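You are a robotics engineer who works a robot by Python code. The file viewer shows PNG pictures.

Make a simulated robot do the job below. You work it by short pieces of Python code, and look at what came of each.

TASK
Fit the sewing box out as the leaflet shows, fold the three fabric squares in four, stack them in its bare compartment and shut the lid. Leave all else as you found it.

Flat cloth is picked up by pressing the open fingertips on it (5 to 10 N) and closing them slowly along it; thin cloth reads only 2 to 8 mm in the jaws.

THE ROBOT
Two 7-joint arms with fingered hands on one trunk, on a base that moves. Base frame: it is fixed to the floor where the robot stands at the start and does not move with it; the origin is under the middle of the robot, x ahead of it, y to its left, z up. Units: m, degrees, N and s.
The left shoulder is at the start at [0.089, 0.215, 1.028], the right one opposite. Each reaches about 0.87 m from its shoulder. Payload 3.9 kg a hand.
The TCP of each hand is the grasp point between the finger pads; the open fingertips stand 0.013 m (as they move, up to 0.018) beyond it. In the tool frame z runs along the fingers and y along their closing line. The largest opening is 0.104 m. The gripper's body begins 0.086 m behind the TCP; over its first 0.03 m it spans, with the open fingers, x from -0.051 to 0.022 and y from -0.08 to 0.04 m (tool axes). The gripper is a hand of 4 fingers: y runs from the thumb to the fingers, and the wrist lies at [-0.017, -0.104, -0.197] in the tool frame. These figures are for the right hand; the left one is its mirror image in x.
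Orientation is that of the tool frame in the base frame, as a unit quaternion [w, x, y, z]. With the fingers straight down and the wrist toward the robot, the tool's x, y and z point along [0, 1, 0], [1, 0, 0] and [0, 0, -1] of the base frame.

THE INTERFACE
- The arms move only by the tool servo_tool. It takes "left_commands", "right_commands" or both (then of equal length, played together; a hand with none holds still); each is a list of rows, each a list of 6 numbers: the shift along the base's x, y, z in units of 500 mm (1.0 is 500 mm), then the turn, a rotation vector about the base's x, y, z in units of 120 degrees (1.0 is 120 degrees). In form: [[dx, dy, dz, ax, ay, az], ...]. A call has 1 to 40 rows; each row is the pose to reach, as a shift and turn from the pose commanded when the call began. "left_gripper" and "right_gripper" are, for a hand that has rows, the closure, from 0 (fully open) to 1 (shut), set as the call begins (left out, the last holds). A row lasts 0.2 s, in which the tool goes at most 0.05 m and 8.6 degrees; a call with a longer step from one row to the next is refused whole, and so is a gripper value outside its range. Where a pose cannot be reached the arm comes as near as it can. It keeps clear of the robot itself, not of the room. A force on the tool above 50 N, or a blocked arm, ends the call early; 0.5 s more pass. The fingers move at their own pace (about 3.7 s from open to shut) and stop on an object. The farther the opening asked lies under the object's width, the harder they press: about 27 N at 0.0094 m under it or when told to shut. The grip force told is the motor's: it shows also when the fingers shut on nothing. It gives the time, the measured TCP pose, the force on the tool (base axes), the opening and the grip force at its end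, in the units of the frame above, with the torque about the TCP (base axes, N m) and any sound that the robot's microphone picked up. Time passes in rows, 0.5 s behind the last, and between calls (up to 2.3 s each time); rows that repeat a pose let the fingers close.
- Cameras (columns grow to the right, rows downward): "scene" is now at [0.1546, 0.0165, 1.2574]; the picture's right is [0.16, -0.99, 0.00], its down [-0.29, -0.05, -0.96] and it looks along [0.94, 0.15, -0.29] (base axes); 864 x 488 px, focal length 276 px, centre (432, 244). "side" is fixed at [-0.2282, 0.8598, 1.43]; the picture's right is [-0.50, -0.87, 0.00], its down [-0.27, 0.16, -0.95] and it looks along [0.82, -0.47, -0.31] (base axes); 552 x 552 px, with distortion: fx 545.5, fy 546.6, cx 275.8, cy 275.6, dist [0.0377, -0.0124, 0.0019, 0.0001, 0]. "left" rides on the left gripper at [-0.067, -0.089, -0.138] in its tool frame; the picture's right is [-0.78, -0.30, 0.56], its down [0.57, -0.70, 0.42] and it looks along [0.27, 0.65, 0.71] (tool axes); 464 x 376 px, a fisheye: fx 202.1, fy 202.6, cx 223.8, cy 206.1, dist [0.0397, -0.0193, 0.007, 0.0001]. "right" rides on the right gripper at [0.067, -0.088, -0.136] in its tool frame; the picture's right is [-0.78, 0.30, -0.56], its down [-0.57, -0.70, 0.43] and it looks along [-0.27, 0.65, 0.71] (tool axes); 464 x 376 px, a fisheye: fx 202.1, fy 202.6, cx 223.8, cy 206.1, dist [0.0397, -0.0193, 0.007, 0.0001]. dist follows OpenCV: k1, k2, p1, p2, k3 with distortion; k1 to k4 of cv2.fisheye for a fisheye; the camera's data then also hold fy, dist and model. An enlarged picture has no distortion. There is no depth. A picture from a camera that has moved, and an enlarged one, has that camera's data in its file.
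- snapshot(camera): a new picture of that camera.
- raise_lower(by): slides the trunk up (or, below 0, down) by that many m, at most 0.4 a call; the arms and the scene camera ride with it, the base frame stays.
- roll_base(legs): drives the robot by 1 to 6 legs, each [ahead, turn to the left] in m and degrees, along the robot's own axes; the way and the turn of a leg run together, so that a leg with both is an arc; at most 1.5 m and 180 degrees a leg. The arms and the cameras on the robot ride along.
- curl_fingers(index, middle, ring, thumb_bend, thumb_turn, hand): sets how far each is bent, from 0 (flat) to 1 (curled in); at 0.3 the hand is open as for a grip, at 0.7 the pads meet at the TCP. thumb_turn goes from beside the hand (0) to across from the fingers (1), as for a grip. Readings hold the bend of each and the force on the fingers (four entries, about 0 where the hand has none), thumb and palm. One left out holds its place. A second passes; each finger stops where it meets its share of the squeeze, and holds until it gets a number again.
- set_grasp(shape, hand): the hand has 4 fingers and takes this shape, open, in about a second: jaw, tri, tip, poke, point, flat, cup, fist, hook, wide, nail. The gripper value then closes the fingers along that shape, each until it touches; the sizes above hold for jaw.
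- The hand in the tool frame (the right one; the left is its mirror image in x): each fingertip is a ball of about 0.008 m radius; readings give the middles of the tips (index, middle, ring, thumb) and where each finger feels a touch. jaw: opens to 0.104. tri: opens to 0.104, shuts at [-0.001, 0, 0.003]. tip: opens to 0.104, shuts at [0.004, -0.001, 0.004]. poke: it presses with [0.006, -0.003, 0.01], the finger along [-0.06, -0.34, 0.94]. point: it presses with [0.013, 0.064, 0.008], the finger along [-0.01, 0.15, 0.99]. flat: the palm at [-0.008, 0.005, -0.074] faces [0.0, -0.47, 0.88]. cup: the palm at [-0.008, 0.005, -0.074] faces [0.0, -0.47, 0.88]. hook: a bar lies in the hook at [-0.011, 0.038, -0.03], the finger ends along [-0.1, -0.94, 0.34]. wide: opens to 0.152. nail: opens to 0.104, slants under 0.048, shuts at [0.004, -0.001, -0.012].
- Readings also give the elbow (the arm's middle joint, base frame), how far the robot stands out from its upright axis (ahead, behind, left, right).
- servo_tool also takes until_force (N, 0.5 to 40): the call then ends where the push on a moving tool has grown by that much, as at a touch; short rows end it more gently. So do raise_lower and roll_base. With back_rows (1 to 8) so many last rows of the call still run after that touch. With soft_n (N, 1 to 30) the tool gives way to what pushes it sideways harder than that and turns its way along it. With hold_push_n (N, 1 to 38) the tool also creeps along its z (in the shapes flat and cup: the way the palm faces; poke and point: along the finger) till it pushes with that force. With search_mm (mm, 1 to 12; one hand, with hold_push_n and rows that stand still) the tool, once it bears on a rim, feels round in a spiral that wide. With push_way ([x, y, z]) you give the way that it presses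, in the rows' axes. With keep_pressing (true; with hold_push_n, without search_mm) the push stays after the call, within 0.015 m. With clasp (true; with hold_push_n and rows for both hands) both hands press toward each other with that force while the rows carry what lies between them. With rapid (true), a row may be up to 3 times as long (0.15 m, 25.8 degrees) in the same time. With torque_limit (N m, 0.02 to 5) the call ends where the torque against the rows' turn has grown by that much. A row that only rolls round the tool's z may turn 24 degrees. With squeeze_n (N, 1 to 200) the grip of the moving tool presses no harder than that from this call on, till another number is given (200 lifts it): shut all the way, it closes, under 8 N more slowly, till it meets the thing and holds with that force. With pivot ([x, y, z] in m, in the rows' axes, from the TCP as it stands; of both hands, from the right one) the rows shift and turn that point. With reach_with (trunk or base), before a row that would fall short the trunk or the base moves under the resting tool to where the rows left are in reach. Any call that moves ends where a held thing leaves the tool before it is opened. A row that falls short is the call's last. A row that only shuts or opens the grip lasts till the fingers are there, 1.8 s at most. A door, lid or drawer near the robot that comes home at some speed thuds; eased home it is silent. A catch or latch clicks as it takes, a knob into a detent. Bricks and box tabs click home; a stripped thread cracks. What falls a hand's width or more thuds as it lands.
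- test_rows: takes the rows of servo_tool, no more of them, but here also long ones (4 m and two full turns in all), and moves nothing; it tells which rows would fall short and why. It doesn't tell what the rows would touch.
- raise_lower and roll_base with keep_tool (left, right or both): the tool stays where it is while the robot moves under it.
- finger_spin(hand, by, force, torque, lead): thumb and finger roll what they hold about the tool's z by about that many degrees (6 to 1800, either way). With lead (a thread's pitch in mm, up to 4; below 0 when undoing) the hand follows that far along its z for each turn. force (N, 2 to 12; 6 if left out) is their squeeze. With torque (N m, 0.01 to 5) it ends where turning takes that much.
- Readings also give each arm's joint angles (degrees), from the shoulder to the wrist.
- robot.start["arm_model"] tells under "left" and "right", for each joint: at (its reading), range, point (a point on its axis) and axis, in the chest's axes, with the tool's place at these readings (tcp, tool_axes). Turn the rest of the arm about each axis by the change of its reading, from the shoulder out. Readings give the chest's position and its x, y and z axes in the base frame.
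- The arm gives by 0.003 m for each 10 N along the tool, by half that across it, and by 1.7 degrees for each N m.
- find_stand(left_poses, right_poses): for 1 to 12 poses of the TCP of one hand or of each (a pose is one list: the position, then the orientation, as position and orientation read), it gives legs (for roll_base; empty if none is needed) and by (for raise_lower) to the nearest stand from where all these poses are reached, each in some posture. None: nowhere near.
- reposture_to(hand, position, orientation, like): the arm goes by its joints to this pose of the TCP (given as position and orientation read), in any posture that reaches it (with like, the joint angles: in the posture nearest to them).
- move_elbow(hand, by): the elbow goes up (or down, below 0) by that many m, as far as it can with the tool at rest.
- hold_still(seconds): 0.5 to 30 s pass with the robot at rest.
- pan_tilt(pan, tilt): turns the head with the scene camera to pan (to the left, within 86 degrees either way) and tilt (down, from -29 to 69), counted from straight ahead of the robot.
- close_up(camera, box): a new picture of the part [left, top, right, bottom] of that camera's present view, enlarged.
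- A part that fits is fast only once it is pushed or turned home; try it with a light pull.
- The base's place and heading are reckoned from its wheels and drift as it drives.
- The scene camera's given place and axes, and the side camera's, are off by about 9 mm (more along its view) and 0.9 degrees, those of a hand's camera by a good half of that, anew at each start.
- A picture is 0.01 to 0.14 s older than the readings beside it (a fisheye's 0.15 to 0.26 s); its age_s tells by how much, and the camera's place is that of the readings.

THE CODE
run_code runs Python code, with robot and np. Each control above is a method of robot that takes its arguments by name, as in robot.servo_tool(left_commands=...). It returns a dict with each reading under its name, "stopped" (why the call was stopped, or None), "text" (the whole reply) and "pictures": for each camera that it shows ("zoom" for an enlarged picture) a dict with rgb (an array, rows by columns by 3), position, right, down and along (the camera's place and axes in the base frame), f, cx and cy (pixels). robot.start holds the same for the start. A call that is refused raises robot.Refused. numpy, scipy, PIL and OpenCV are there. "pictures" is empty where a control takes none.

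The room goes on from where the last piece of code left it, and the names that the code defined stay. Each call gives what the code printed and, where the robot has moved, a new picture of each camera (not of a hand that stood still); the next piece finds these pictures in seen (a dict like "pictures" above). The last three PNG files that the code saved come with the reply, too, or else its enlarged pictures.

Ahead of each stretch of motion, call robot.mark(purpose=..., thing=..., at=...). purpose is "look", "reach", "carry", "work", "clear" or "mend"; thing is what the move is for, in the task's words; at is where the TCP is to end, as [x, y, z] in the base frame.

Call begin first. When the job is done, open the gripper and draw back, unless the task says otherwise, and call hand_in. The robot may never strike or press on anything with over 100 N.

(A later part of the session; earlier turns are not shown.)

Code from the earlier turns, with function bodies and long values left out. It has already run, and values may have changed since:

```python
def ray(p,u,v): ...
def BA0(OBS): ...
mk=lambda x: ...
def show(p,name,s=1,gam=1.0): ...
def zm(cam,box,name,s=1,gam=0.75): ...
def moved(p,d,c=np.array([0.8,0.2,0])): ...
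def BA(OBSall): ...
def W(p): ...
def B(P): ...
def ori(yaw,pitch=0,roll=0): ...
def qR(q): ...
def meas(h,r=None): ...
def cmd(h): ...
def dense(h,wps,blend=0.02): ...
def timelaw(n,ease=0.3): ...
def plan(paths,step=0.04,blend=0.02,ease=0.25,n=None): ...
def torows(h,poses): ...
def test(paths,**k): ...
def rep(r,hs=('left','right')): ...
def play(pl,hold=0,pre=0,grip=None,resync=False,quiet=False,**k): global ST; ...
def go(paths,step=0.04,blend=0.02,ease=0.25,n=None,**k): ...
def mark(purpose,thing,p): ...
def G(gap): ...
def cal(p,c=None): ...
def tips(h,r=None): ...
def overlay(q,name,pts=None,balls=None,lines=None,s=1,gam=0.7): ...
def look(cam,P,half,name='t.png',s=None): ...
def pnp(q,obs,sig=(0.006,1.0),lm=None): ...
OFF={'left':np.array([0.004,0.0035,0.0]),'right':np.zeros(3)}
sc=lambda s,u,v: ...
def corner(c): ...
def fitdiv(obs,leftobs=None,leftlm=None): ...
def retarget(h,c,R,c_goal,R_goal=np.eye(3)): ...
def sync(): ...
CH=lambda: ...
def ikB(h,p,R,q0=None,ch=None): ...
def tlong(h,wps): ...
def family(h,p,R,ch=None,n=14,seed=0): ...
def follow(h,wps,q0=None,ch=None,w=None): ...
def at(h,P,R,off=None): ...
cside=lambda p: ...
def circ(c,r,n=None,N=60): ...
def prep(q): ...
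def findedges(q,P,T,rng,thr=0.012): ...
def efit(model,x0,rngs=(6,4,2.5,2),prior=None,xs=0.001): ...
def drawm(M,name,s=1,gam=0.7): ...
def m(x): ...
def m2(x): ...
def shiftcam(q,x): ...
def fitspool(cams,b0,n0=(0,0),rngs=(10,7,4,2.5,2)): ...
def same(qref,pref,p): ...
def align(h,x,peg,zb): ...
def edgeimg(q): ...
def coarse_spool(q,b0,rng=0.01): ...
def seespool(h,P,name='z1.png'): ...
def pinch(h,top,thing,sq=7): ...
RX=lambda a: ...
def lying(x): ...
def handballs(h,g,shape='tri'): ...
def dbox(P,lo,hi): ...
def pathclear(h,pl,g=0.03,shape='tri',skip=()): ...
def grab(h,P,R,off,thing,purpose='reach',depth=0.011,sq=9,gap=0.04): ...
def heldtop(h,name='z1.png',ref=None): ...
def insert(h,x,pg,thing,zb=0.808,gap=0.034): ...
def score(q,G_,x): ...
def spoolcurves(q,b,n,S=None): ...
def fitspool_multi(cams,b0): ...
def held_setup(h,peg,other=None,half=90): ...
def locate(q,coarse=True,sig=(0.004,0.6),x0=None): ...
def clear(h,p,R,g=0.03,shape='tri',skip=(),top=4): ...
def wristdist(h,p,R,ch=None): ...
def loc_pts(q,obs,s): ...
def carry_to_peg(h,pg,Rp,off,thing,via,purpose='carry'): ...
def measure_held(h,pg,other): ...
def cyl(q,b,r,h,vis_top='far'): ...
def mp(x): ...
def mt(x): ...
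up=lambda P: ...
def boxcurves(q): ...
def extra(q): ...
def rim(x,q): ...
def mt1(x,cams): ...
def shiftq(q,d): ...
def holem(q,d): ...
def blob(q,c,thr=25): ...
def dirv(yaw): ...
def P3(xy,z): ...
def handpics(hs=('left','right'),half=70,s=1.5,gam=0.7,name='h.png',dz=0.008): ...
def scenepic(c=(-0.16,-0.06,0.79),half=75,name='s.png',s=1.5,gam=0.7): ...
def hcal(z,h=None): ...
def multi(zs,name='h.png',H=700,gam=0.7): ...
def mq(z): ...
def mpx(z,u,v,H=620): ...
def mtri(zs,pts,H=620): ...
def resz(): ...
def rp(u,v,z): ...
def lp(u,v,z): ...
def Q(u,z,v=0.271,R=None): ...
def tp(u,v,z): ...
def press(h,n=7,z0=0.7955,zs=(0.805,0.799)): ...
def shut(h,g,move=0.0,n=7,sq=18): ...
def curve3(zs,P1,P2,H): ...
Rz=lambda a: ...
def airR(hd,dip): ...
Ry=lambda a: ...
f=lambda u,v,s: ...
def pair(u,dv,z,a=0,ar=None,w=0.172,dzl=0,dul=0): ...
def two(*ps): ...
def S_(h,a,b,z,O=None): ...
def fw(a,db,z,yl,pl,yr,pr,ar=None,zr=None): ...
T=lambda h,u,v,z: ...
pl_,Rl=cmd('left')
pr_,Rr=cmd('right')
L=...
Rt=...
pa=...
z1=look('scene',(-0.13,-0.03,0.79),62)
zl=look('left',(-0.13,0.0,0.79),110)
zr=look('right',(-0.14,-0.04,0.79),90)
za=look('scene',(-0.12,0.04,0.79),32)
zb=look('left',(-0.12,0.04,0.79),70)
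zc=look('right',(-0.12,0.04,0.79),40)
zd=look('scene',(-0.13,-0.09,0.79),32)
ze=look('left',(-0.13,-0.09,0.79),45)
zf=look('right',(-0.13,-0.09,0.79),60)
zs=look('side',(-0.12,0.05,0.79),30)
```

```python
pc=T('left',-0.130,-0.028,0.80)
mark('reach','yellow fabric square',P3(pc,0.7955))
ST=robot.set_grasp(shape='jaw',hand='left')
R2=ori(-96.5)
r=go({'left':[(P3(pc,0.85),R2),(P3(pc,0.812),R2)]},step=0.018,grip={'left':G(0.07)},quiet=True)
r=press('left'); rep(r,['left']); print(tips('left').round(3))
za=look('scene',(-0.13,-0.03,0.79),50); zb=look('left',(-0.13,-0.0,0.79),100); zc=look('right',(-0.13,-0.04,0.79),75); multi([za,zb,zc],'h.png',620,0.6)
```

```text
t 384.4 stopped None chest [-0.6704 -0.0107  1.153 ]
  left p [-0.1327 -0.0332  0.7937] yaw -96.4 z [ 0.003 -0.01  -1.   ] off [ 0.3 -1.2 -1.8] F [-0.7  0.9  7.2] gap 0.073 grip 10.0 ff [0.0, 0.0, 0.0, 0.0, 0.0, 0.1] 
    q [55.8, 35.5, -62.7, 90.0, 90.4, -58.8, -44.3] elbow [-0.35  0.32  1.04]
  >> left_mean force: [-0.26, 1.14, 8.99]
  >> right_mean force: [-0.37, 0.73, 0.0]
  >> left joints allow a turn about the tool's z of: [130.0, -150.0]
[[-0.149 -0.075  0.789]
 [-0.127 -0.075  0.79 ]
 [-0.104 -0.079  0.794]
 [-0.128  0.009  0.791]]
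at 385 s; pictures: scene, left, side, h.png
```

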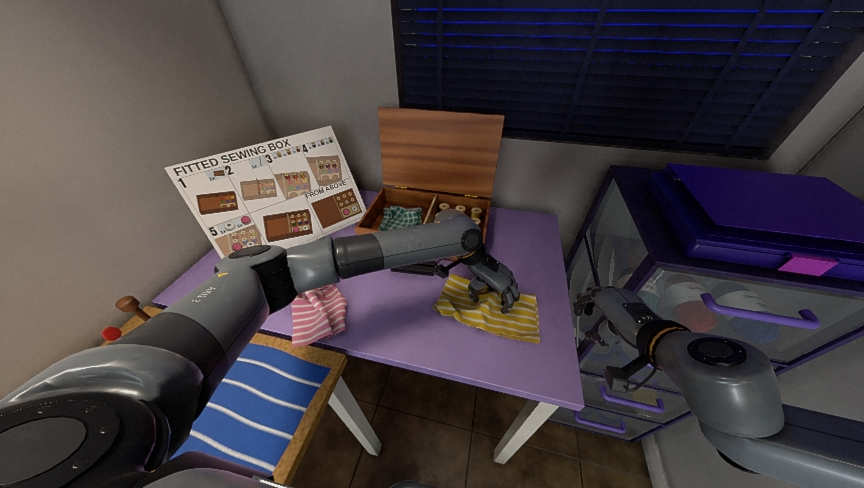

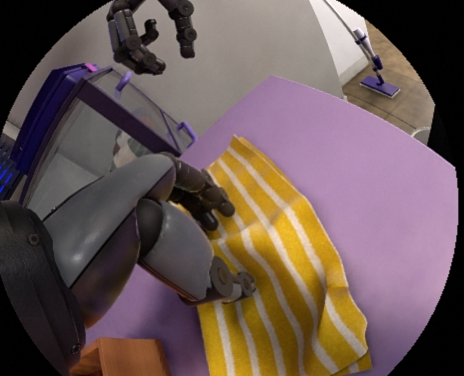

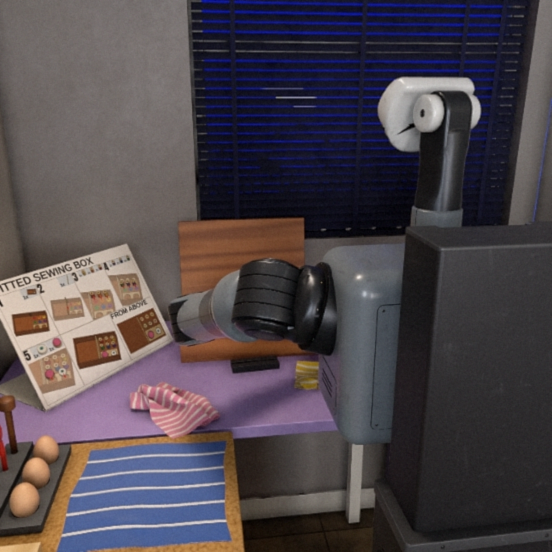

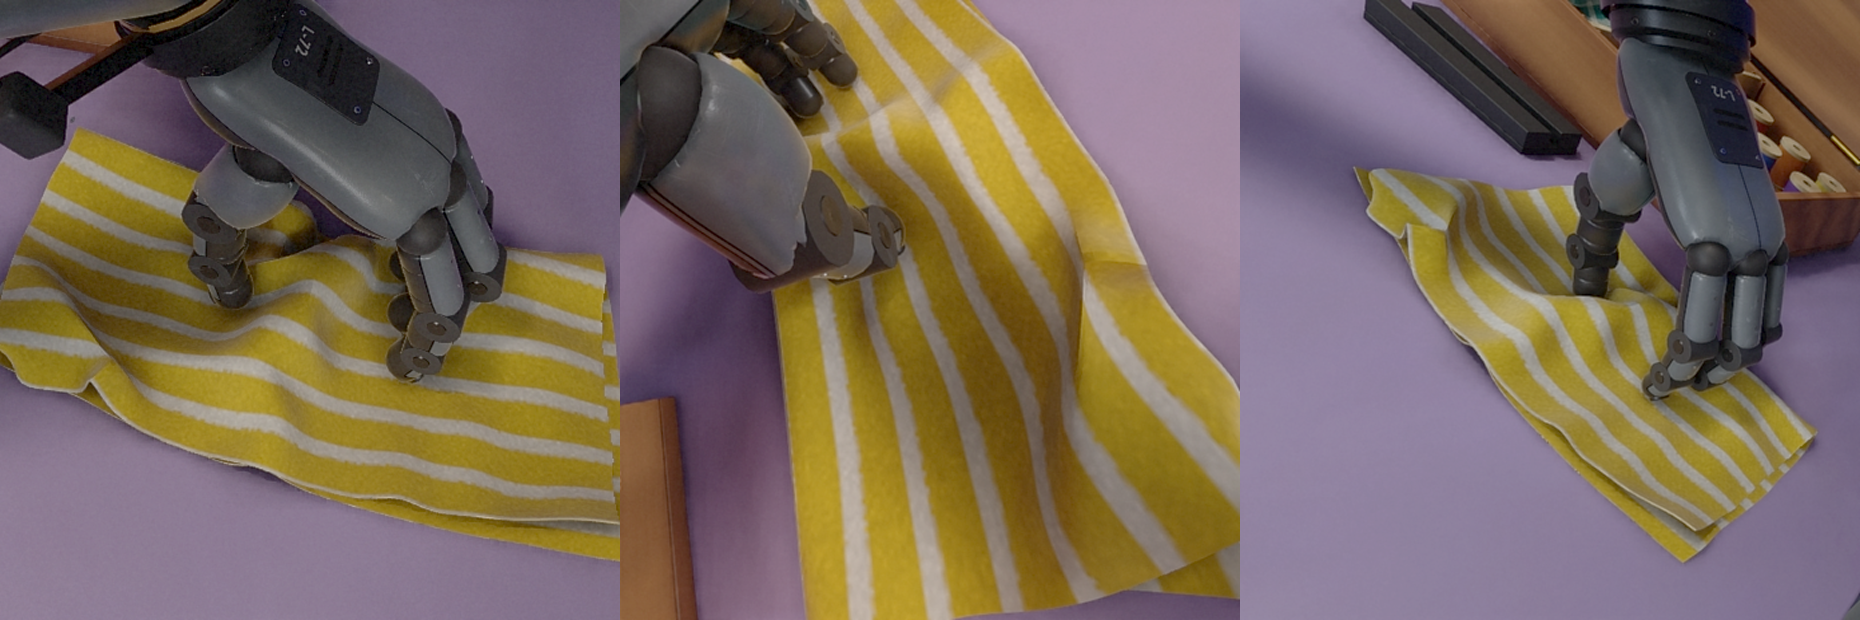

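```python
mark('work','yellow fabric square',P3(pc,0.95))
r=shut('left',0.073)
p,R=cmd('left')
r=go({'left':[(P3(p,0.86),R),(P3(p,0.94)+[0,0.01,0],R)]},step=0.022,hold=1); resz()
c=meas('left')[0]+[0,0,-0.06]
za=look('scene',c,55); zb=look('left',c,90); zc=look('right',c,75); multi([za,zb,zc],'h.png',620,0.6)
```

```text
t 388.9 stopped None chest [-0.6704 -0.0109  1.153 ]
  left p [-0.1333 -0.0338  0.7933] yaw -96.4 z [ 0.001 -0.004 -1.   ] off [-0.3 -1.8 -2.2] F [-0.9  0.2  7.3] gap 0.0097 grip 18.2 ff [0.0, 0.0, 0.0, 0.0, 0.0, 0.0] 
    q [55.9, 35.4, -62.8, 90.0, 90.2, -58.9, -44.0] elbow [-0.35  0.32  1.04]
  >> left_mean force: [-1.02, -0.01, 7.03]
  >> right_mean force: [-0.33, 0.68, -0.04]
  >> left joints allow a turn about the tool's z of: [130.0, -150.0]
  resync left was off [ 0.0003 -0.0001 -0.006 ]
t 391.8 stopped None chest [-0.6694 -0.0109  1.153 ]
  left p [-0.1327 -0.0221  0.934 ] yaw -96.5 z [-0.     0.002 -1.   ] off [0. 0. 0.] F [-0.3 -0.3 -0.3] gap 0.0048 grip 18.1 ff [0.0, 0.0, 0.0, 0.0, 0.0, 0.0] 
    q [64.4, 43.1, -54.3, 99.6, 98.0, -69.5, -35.3] elbow [-0.34  0.34  1.1 ]
  >> left joints allow a turn about the tool's z of: [140.0, -190.0]
at 392 s; pictures: scene, left, side, h.png
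```

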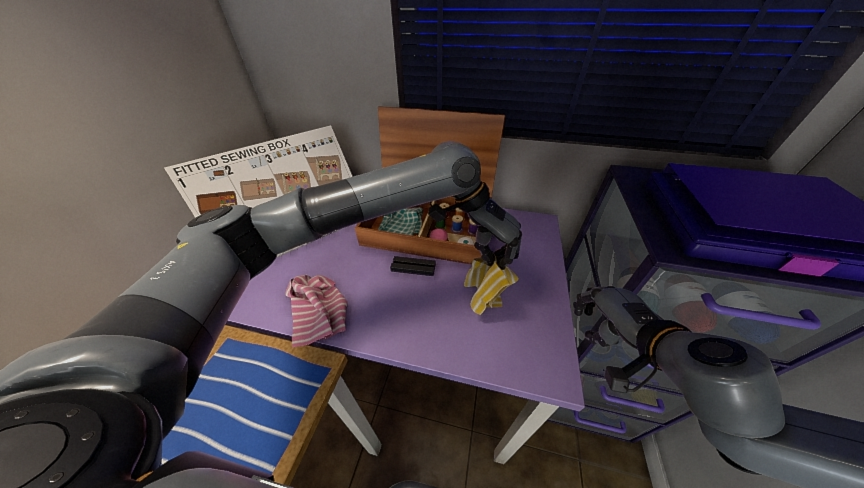

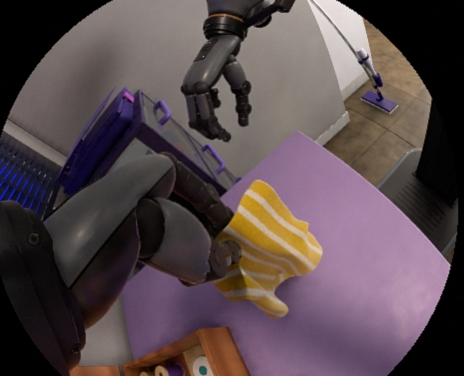

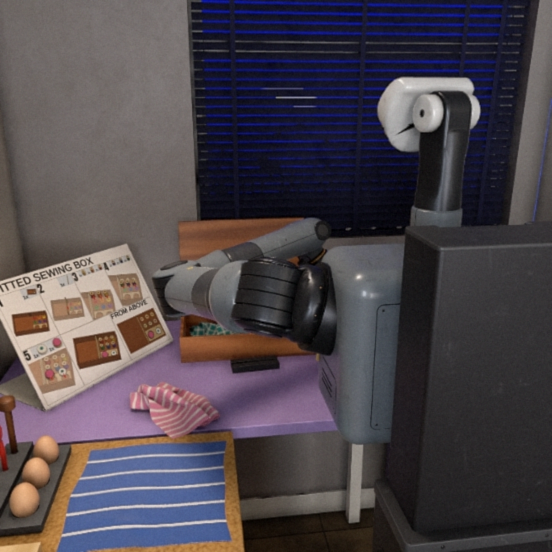

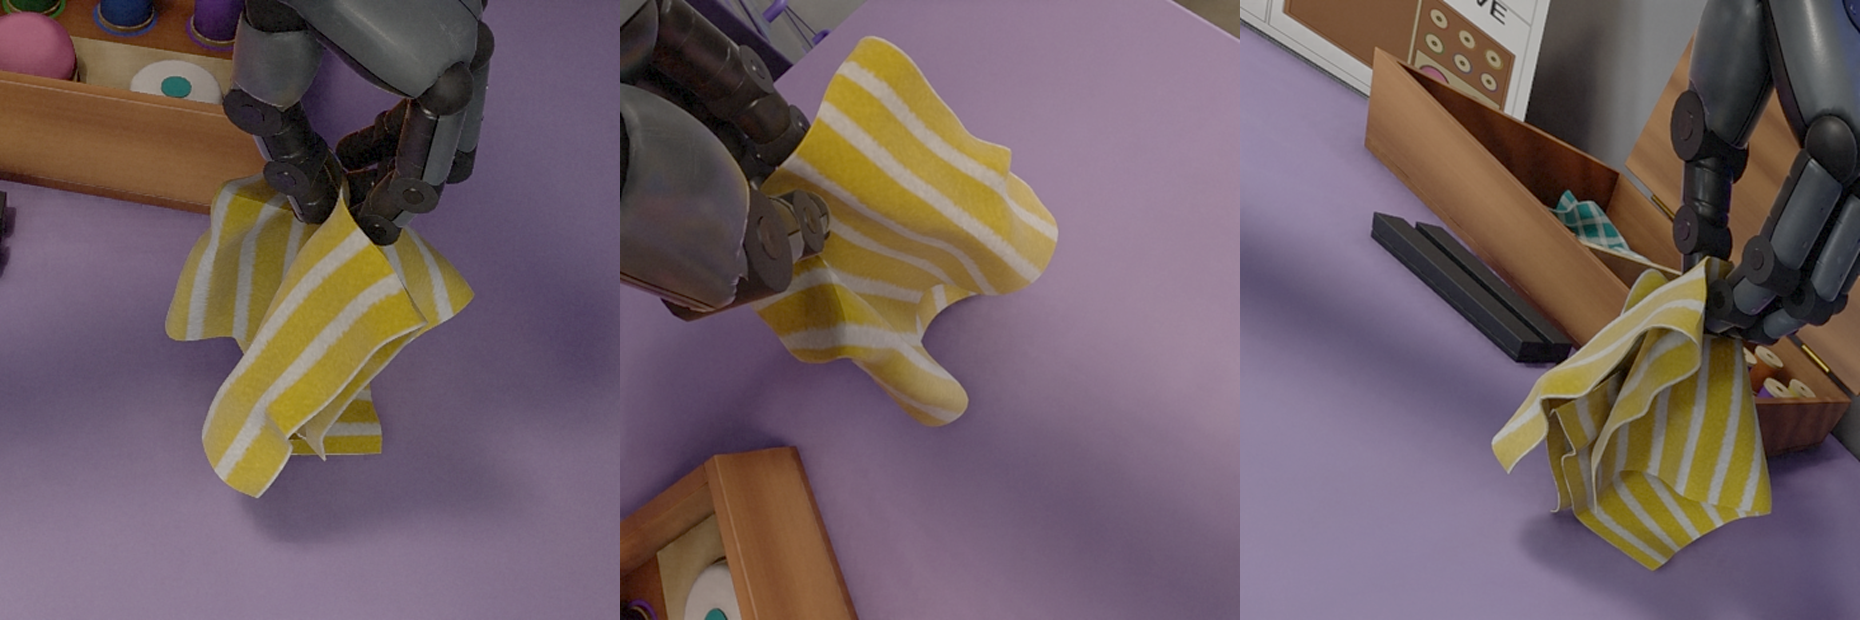

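```python
c=meas('left')[0]+[-0.01,0,-0.055]
za=look('scene',c,36); zb=look('left',c,75); zc=look('right',c,52); multi([za,zc],'h.png',900,0.6); multi([zb],'g.png',900,0.6)
```

```text
at 392 s; pictures: h.png, g.png
```

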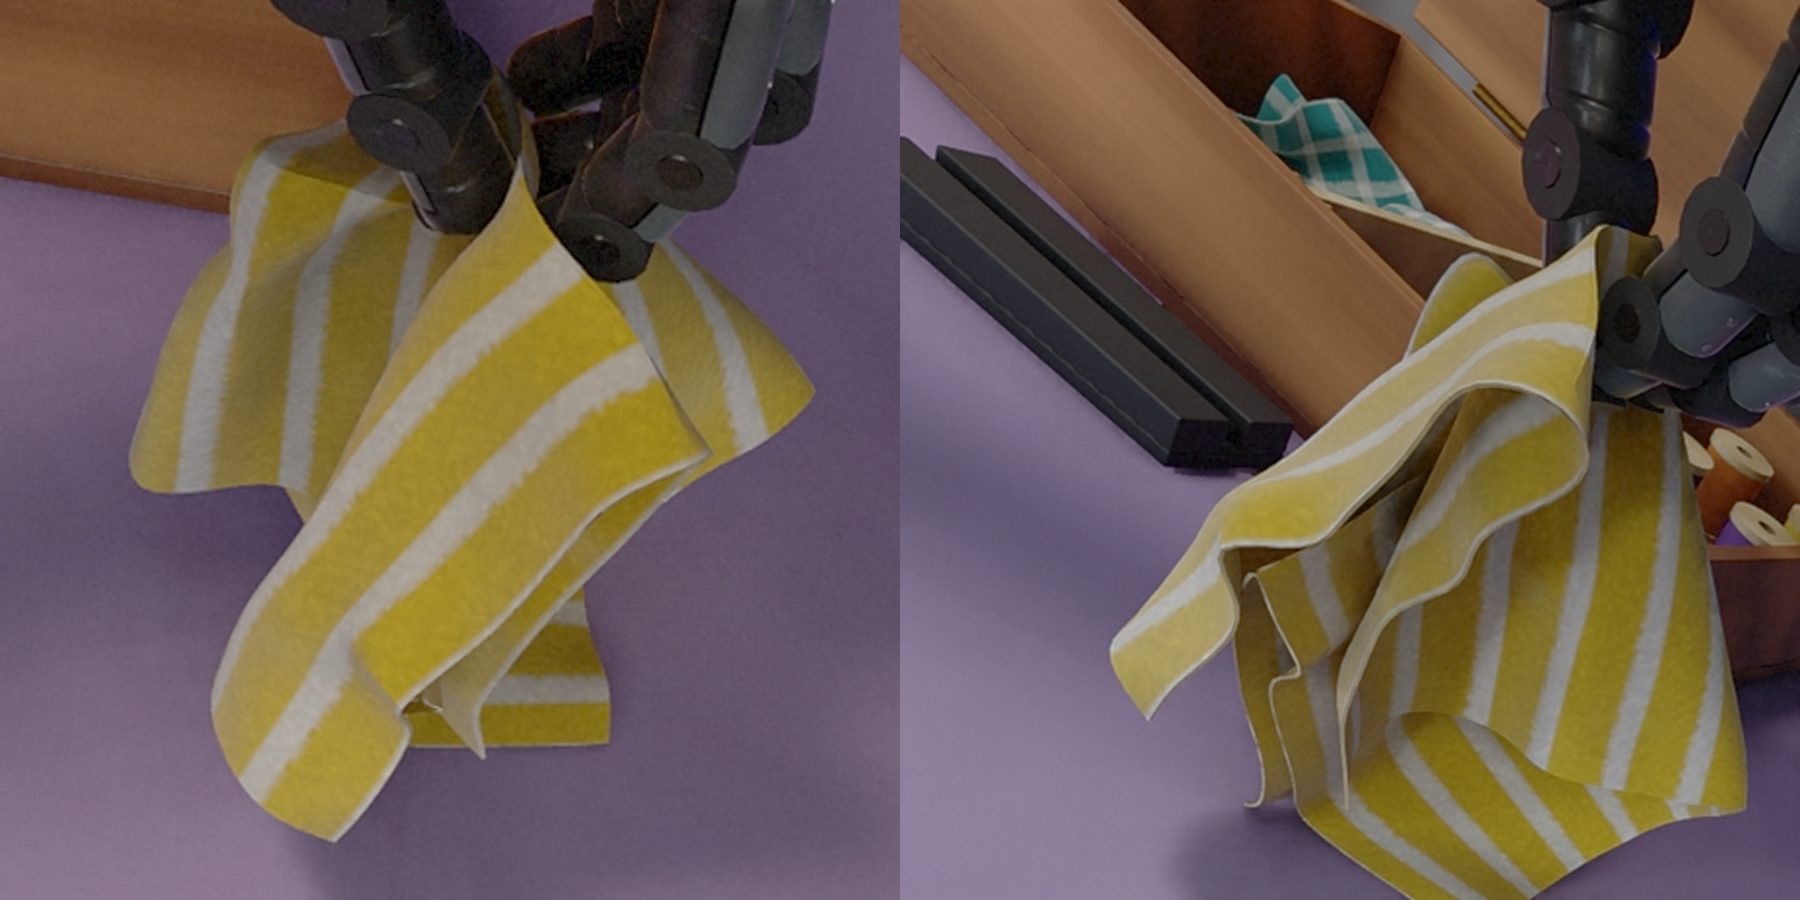

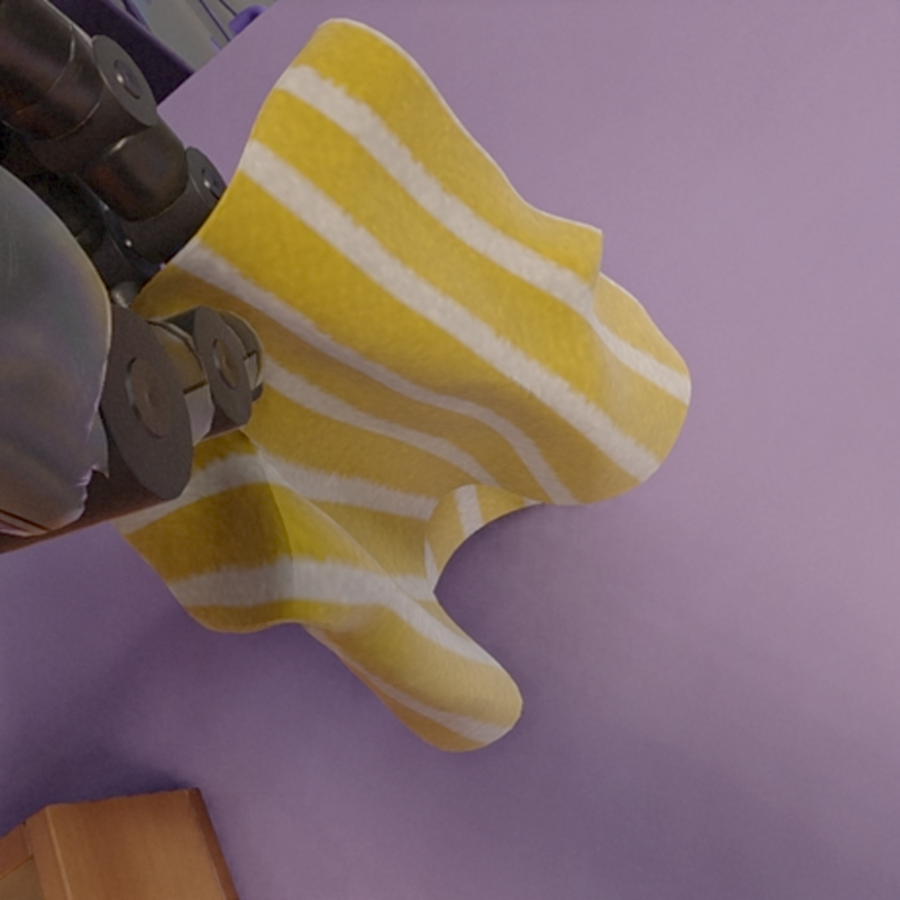

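```python
p0=meas('left')[0]+OFF['left']; print('TCP',p0)
for n,a,b in [('A',(335,842),(1148,718)),('D',(486,758),(1347,805)),('crest',(710,455),(1588,455)),('foldR',(815,392),(1746,808)),('in1',(440,710),(1250,805))]:
    P,e=mtri([za,zc],[a,b],900); print(n,P,(P-p0).round(3),e)
c=meas('left')[0]+[-0.01,0,-0.09]
zc2=look('right',c,52); za2=look('scene',c,30); multi([za2,zc2],'h.png',900,0.55)
```

```text
TCP [-0.1297 -0.0181  0.9315]
A [-0.1947 -0.013   0.8315] [-0.065  0.005 -0.1  ] [0.1 0.1]
D [-0.1658 -0.0379  0.8233] [-0.036 -0.02  -0.108] [0.1 0.1]
crest [-0.1784 -0.0583  0.9319] [-0.049 -0.04   0.   ] [0. 0.]
foldR [-0.0903 -0.089   0.851 ] [ 0.039 -0.071 -0.08 ] [0.4 0.4]
in1 [-0.1669 -0.0265  0.8188] [-0.037 -0.008 -0.113] [10.7 10.7]
at 392 s; pictures: h.png
```

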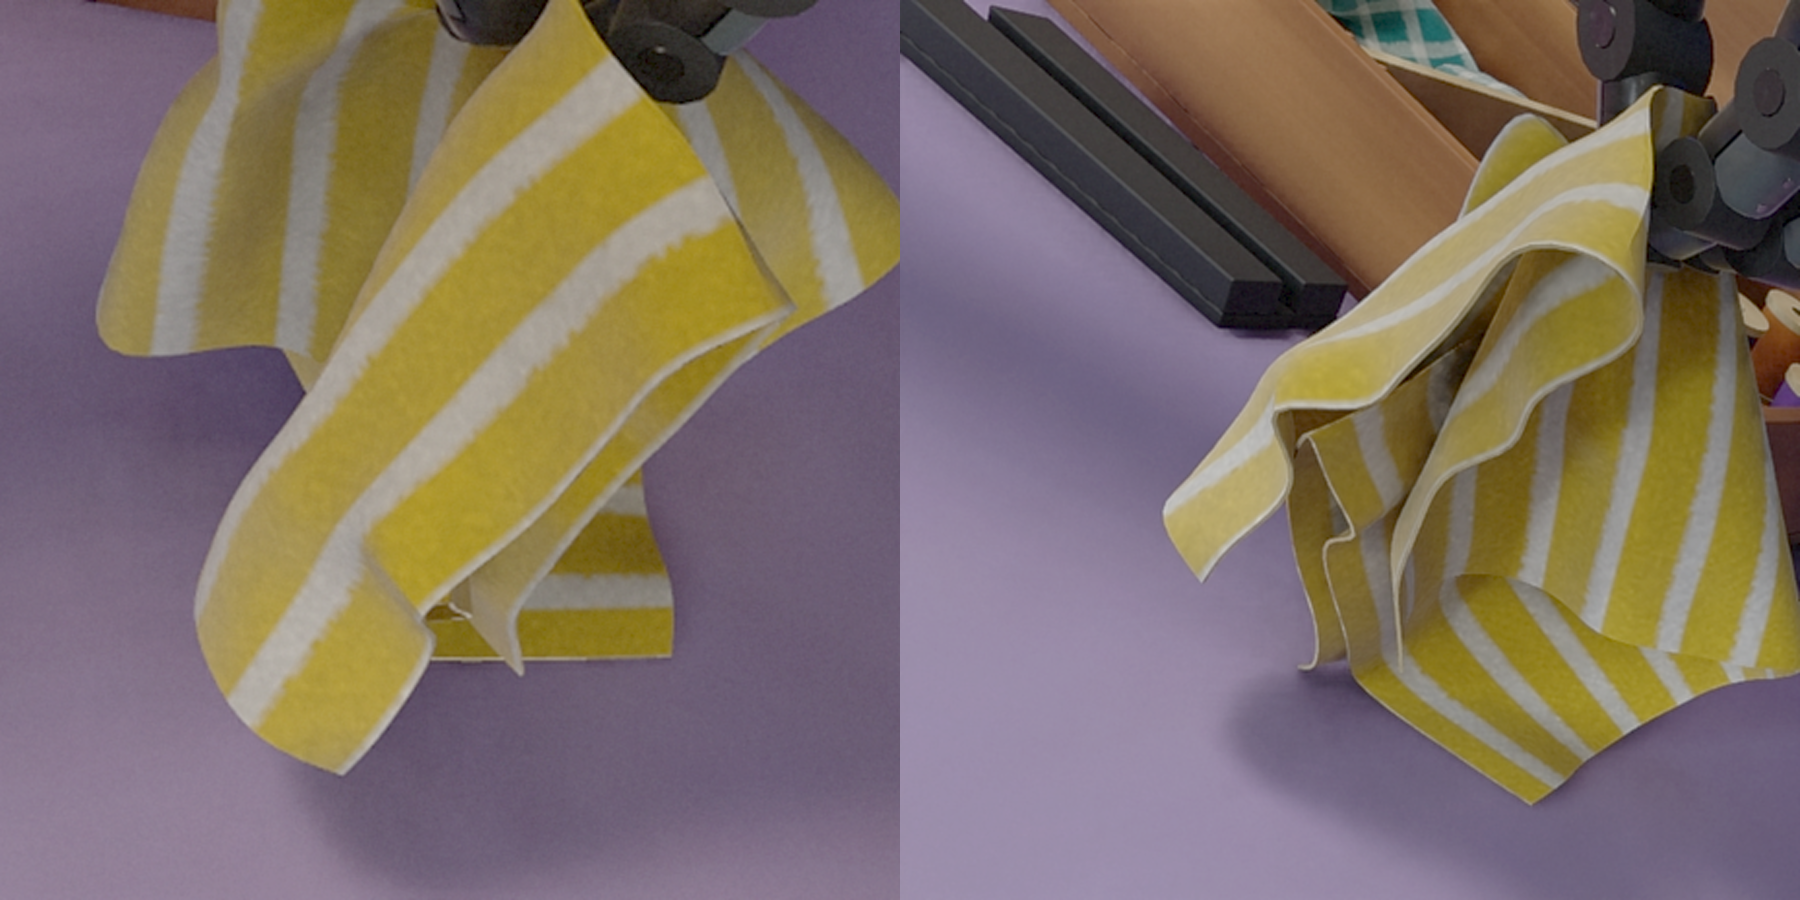

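```python
P,e=mtri([za2,zc2],[(672,657),(1532,803)],900); print('BR',P,e)
q=mq(zc2)
for n,px in dict(BL=(1300,668),kink=(1358,682),crest=(1303,437),k2=(1352,537),k3=(1325,545)).items():
    o,d=ray(q,*mpx(zc2,*px,900)); print(n,[ (o+d*(z-o[2])/d[2]).round(3).tolist() for z in (0.781,0.80,0.82,0.84,0.86)])
for n,a,b in [('c1',(452,606),(1303,437)),('c2',(470,617),(1352,537)),('c3',(452,606),(1325,545)),('c4',(435,620),(1300,668)),('c5',(470,617),(1325,545))]:
    print(n,mtri([za2,zc2],[a,b],900))
P,e=mtri([za2,zb],[(105,335),(505,735)],900); print('foldL',P,e)
zs=look('side',(-0.13,0.0,0.85),45); show(zs,'a.png',1.2,0.7)
z3=look('scene',(-0.15,-0.03,0.80),12); show(z3,'b.png',1.3,0.5)
```

```text
BR [-0.1326 -0.0637  0.7881] [0.2 0.2]
BL [[-0.147, -0.001, 0.781], [-0.165, -0.015, 0.8], [-0.183, -0.03, 0.82], [-0.202, -0.044, 0.84], [-0.22, -0.059, 0.86]]
kink [[-0.137, -0.009, 0.781], [-0.155, -0.022, 0.8], [-0.175, -0.037, 0.82], [-0.194, -0.051, 0.84], [-0.214, -0.065, 0.86]]
crest [[-0.079, 0.081, 0.781], [-0.102, 0.06, 0.8], [-0.127, 0.038, 0.82], [-0.151, 0.016, 0.84], [-0.176, -0.006, 0.86]]
k2 [[-0.097, 0.04, 0.781], [-0.119, 0.022, 0.8], [-0.142, 0.004, 0.82], [-0.165, -0.014, 0.84], [-0.187, -0.033, 0.86]]
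k3 [[-0.107, 0.038, 0.781], [-0.128, 0.021, 0.8], [-0.15, 0.003, 0.82], [-0.172, -0.016, 0.84], [-0.194, -0.034, 0.86]]
c1 (array([-0.1942, -0.0228,  0.8757]), array([0.5, 0.5]))
c2 (array([-0.1797, -0.0269,  0.8538]), array([0.4, 0.4]))
c3 (array([-0.1784, -0.0236,  0.8495]), array([3.1, 3.1]))
c4 (array([-0.1633, -0.0222,  0.8127]), array([9.8, 9.8]))
c5 (array([-0.1816, -0.0261,  0.8522]), array([3., 3.]))
foldL [-0.1097  0.0337  0.8148] [0.1 0.1]
at 392 s; pictures: a.png, b.png
```

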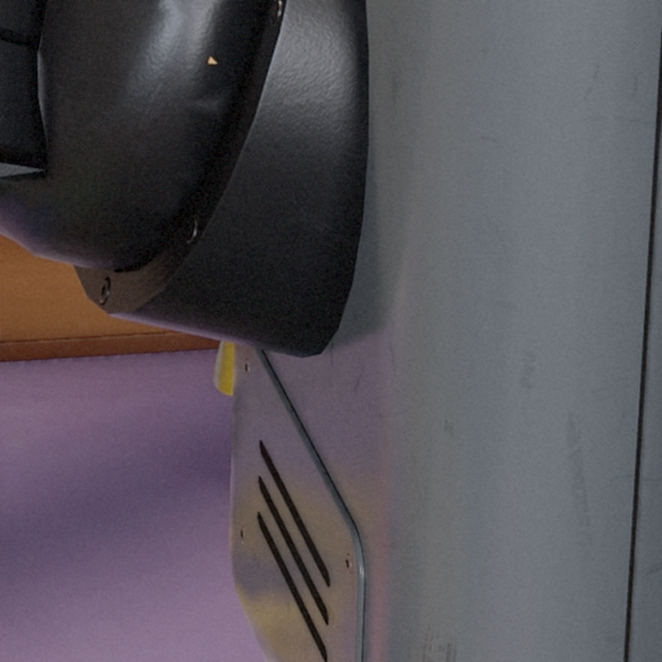

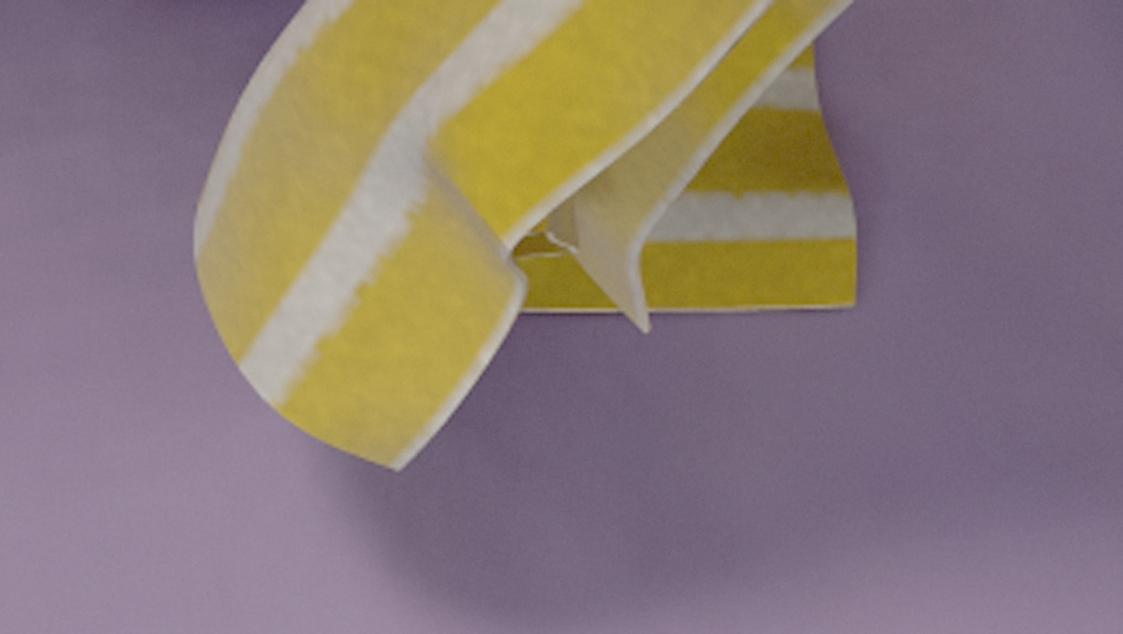

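```python
p,R=cmd('left'); tgt=p+[0.03,-0.003,-0.042]
mark('mend','yellow fabric square',tgt)
r=go({'left':[(p+[0.012,-0.001,-0.02],R),(tgt,R)]},step=0.01,blend=0.008,hold=1)
c=meas('left')[0]+[-0.02,0,-0.055]
za=look('scene',c,36); zb=look('left',c,75); zc=look('right',c,50); multi([za,zc],'h.png',900,0.6); multi([zb],'g.png',700,0.6)
```

```text
t 394.1 stopped None chest [-0.6695 -0.0109  1.153 ]
  left p [-0.1032 -0.0252  0.8918] yaw -96.5 z [-0.002  0.002 -1.   ] off [-0.5 -0.1 -0.2] F [-0.1 -0.2  0. ] gap 0.0042 grip 17.7 ff [0.0, 0.0, 0.0, 0.0, 0.0, 0.1] 
    q [63.6, 37.6, -56.3, 89.4, 96.5, -68.3, -42.0] elbow [-0.33  0.32  1.08]
  >> left joints allow a turn about the tool's z of: [90.0, -200.0]
at 394 s; pictures: scene, left, side, h.png, g.png
```

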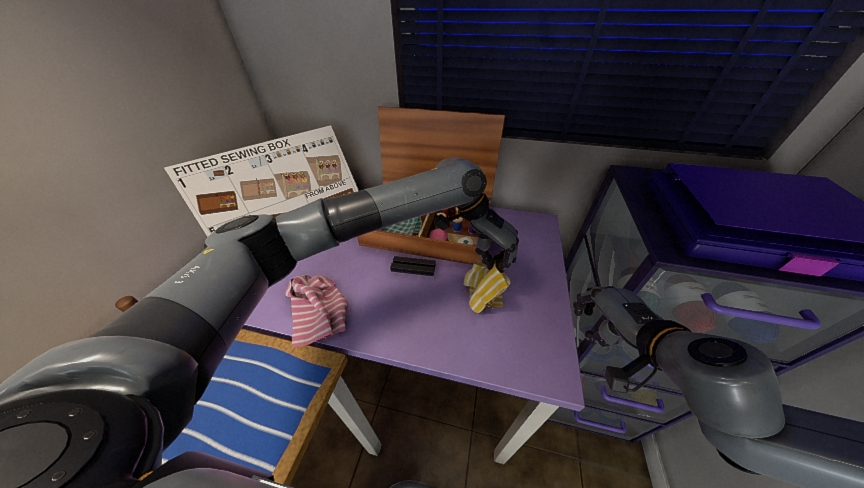

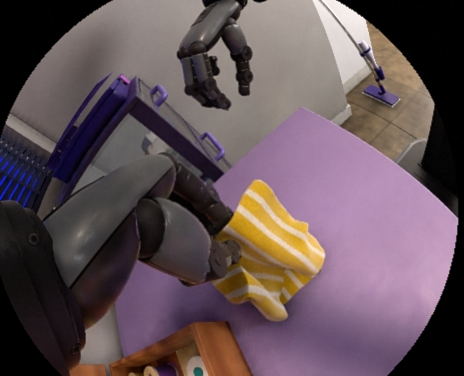

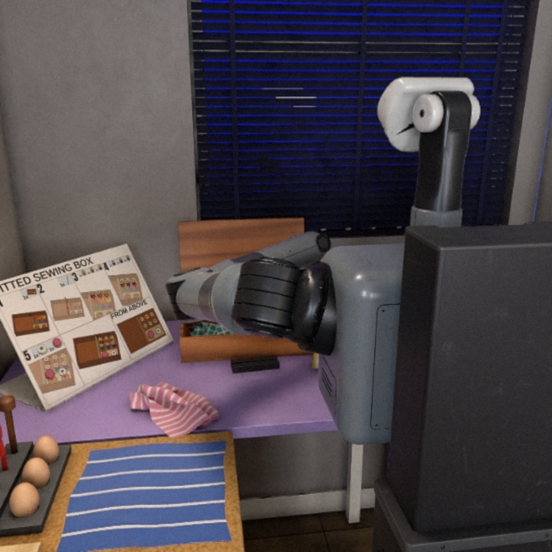

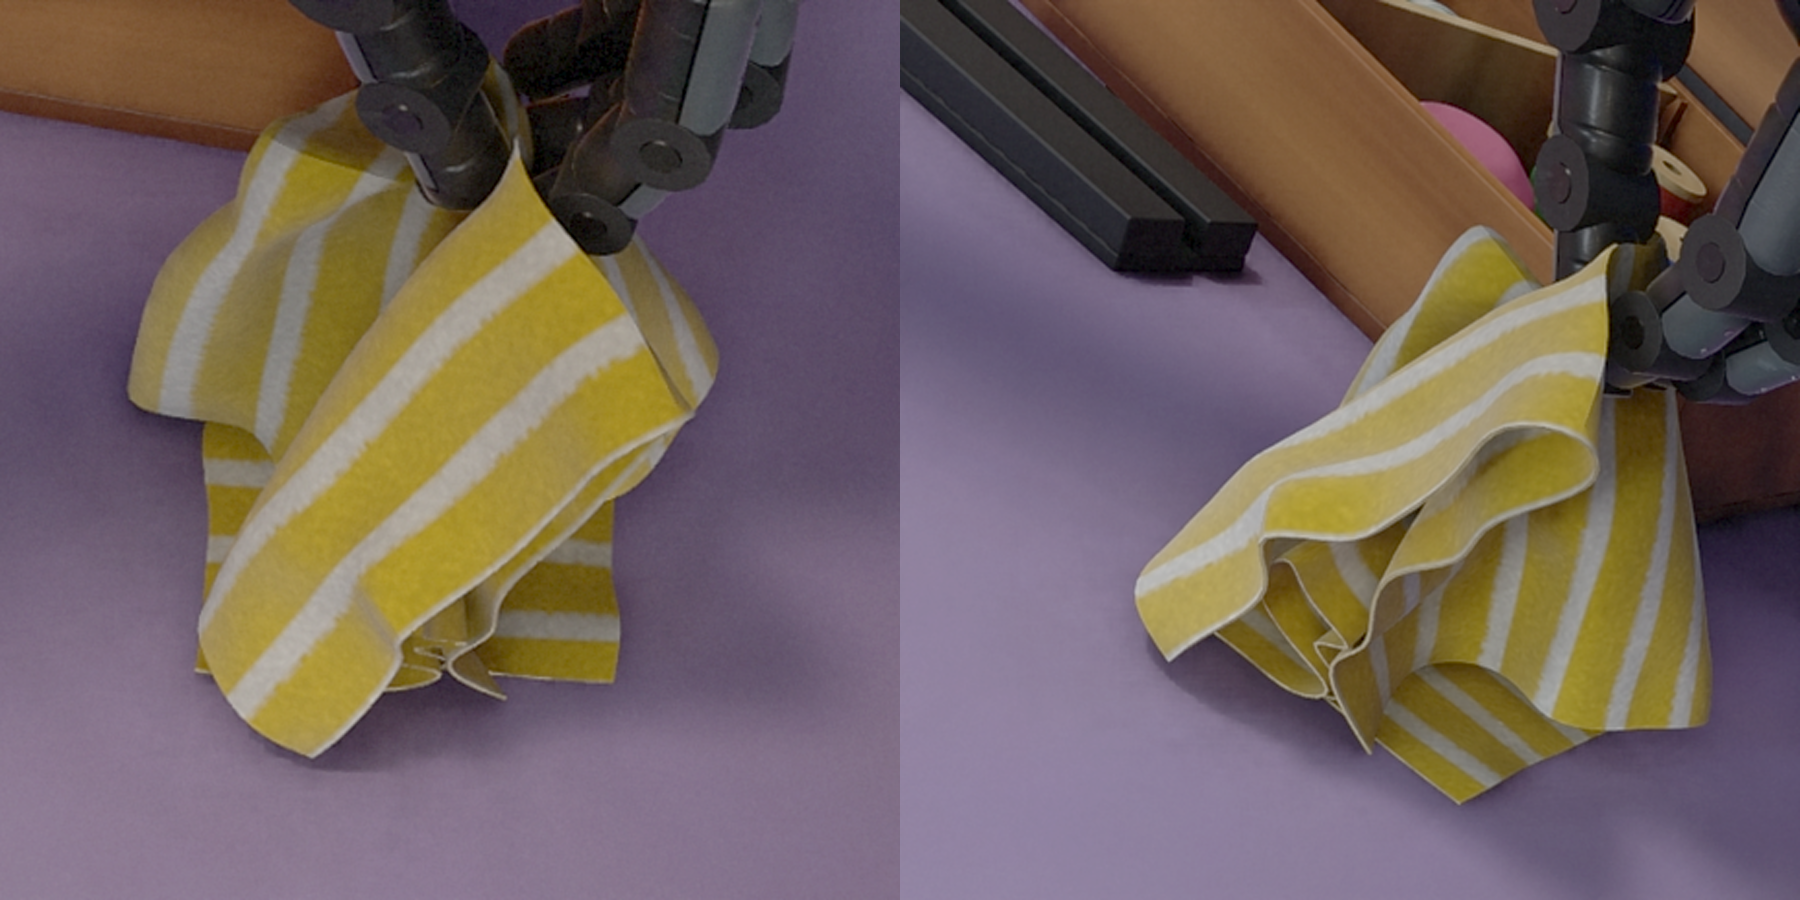

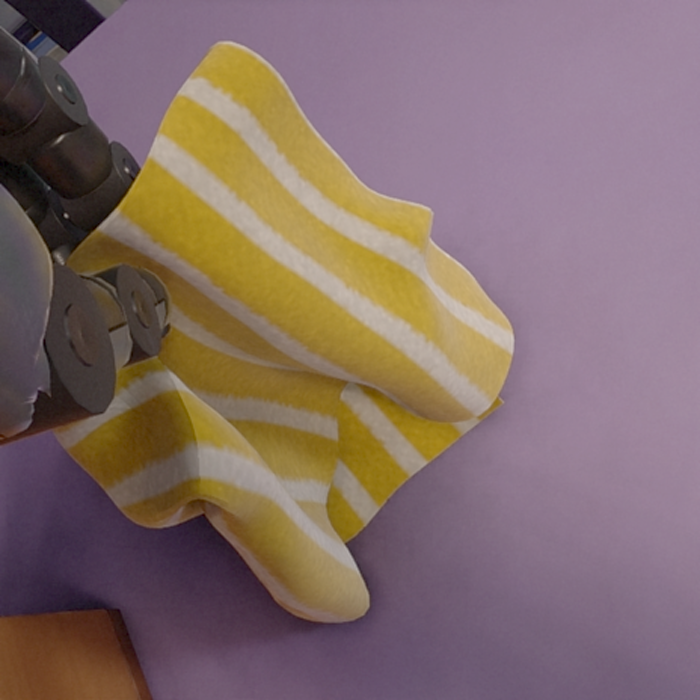

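```python
p,R=cmd('left'); tgt=np.array([-0.14,0.0,1.075])
mark('mend','yellow fabric square',tgt)
r=go({'left':[(p+[-0.01,0.005,0.09],R),(tgt,R)]},step=0.025,hold=2)
c=meas('left')[0]+[0.0,0,-0.12]
za=look('scene',c,62); zb=look('left',c,75); zc=look('right',c,95); multi([za,zc],'h.png',900,0.6); multi([zb],'g.png',700,0.6)
```

```text
t 396.8 stopped None chest [-0.6694 -0.0108  1.1528]
  left p [-0.1399  0.0001  1.075 ] yaw -96.5 z [ 0.001  0.006 -1.   ] off [0.1 0.1 0. ] F [-0.1 -0.2 -0.1] gap 0.0042 grip 17.5 ff [0.0, 0.0, 0.0, 0.2, 0.1, 0.0] 
    q [74.5, 48.2, -44.9, 100.1, 108.9, -80.9, -29.9] elbow [-0.33  0.35  1.16]
  >> left_mean force: [-0.42, -0.06, -0.12]
  >> right_mean force: [-0.36, 0.79, -0.17]
  >> left joints allow a turn about the tool's z of: [130.0, -220.0]
at 397 s; pictures: scene, left, side, h.png, g.png
```

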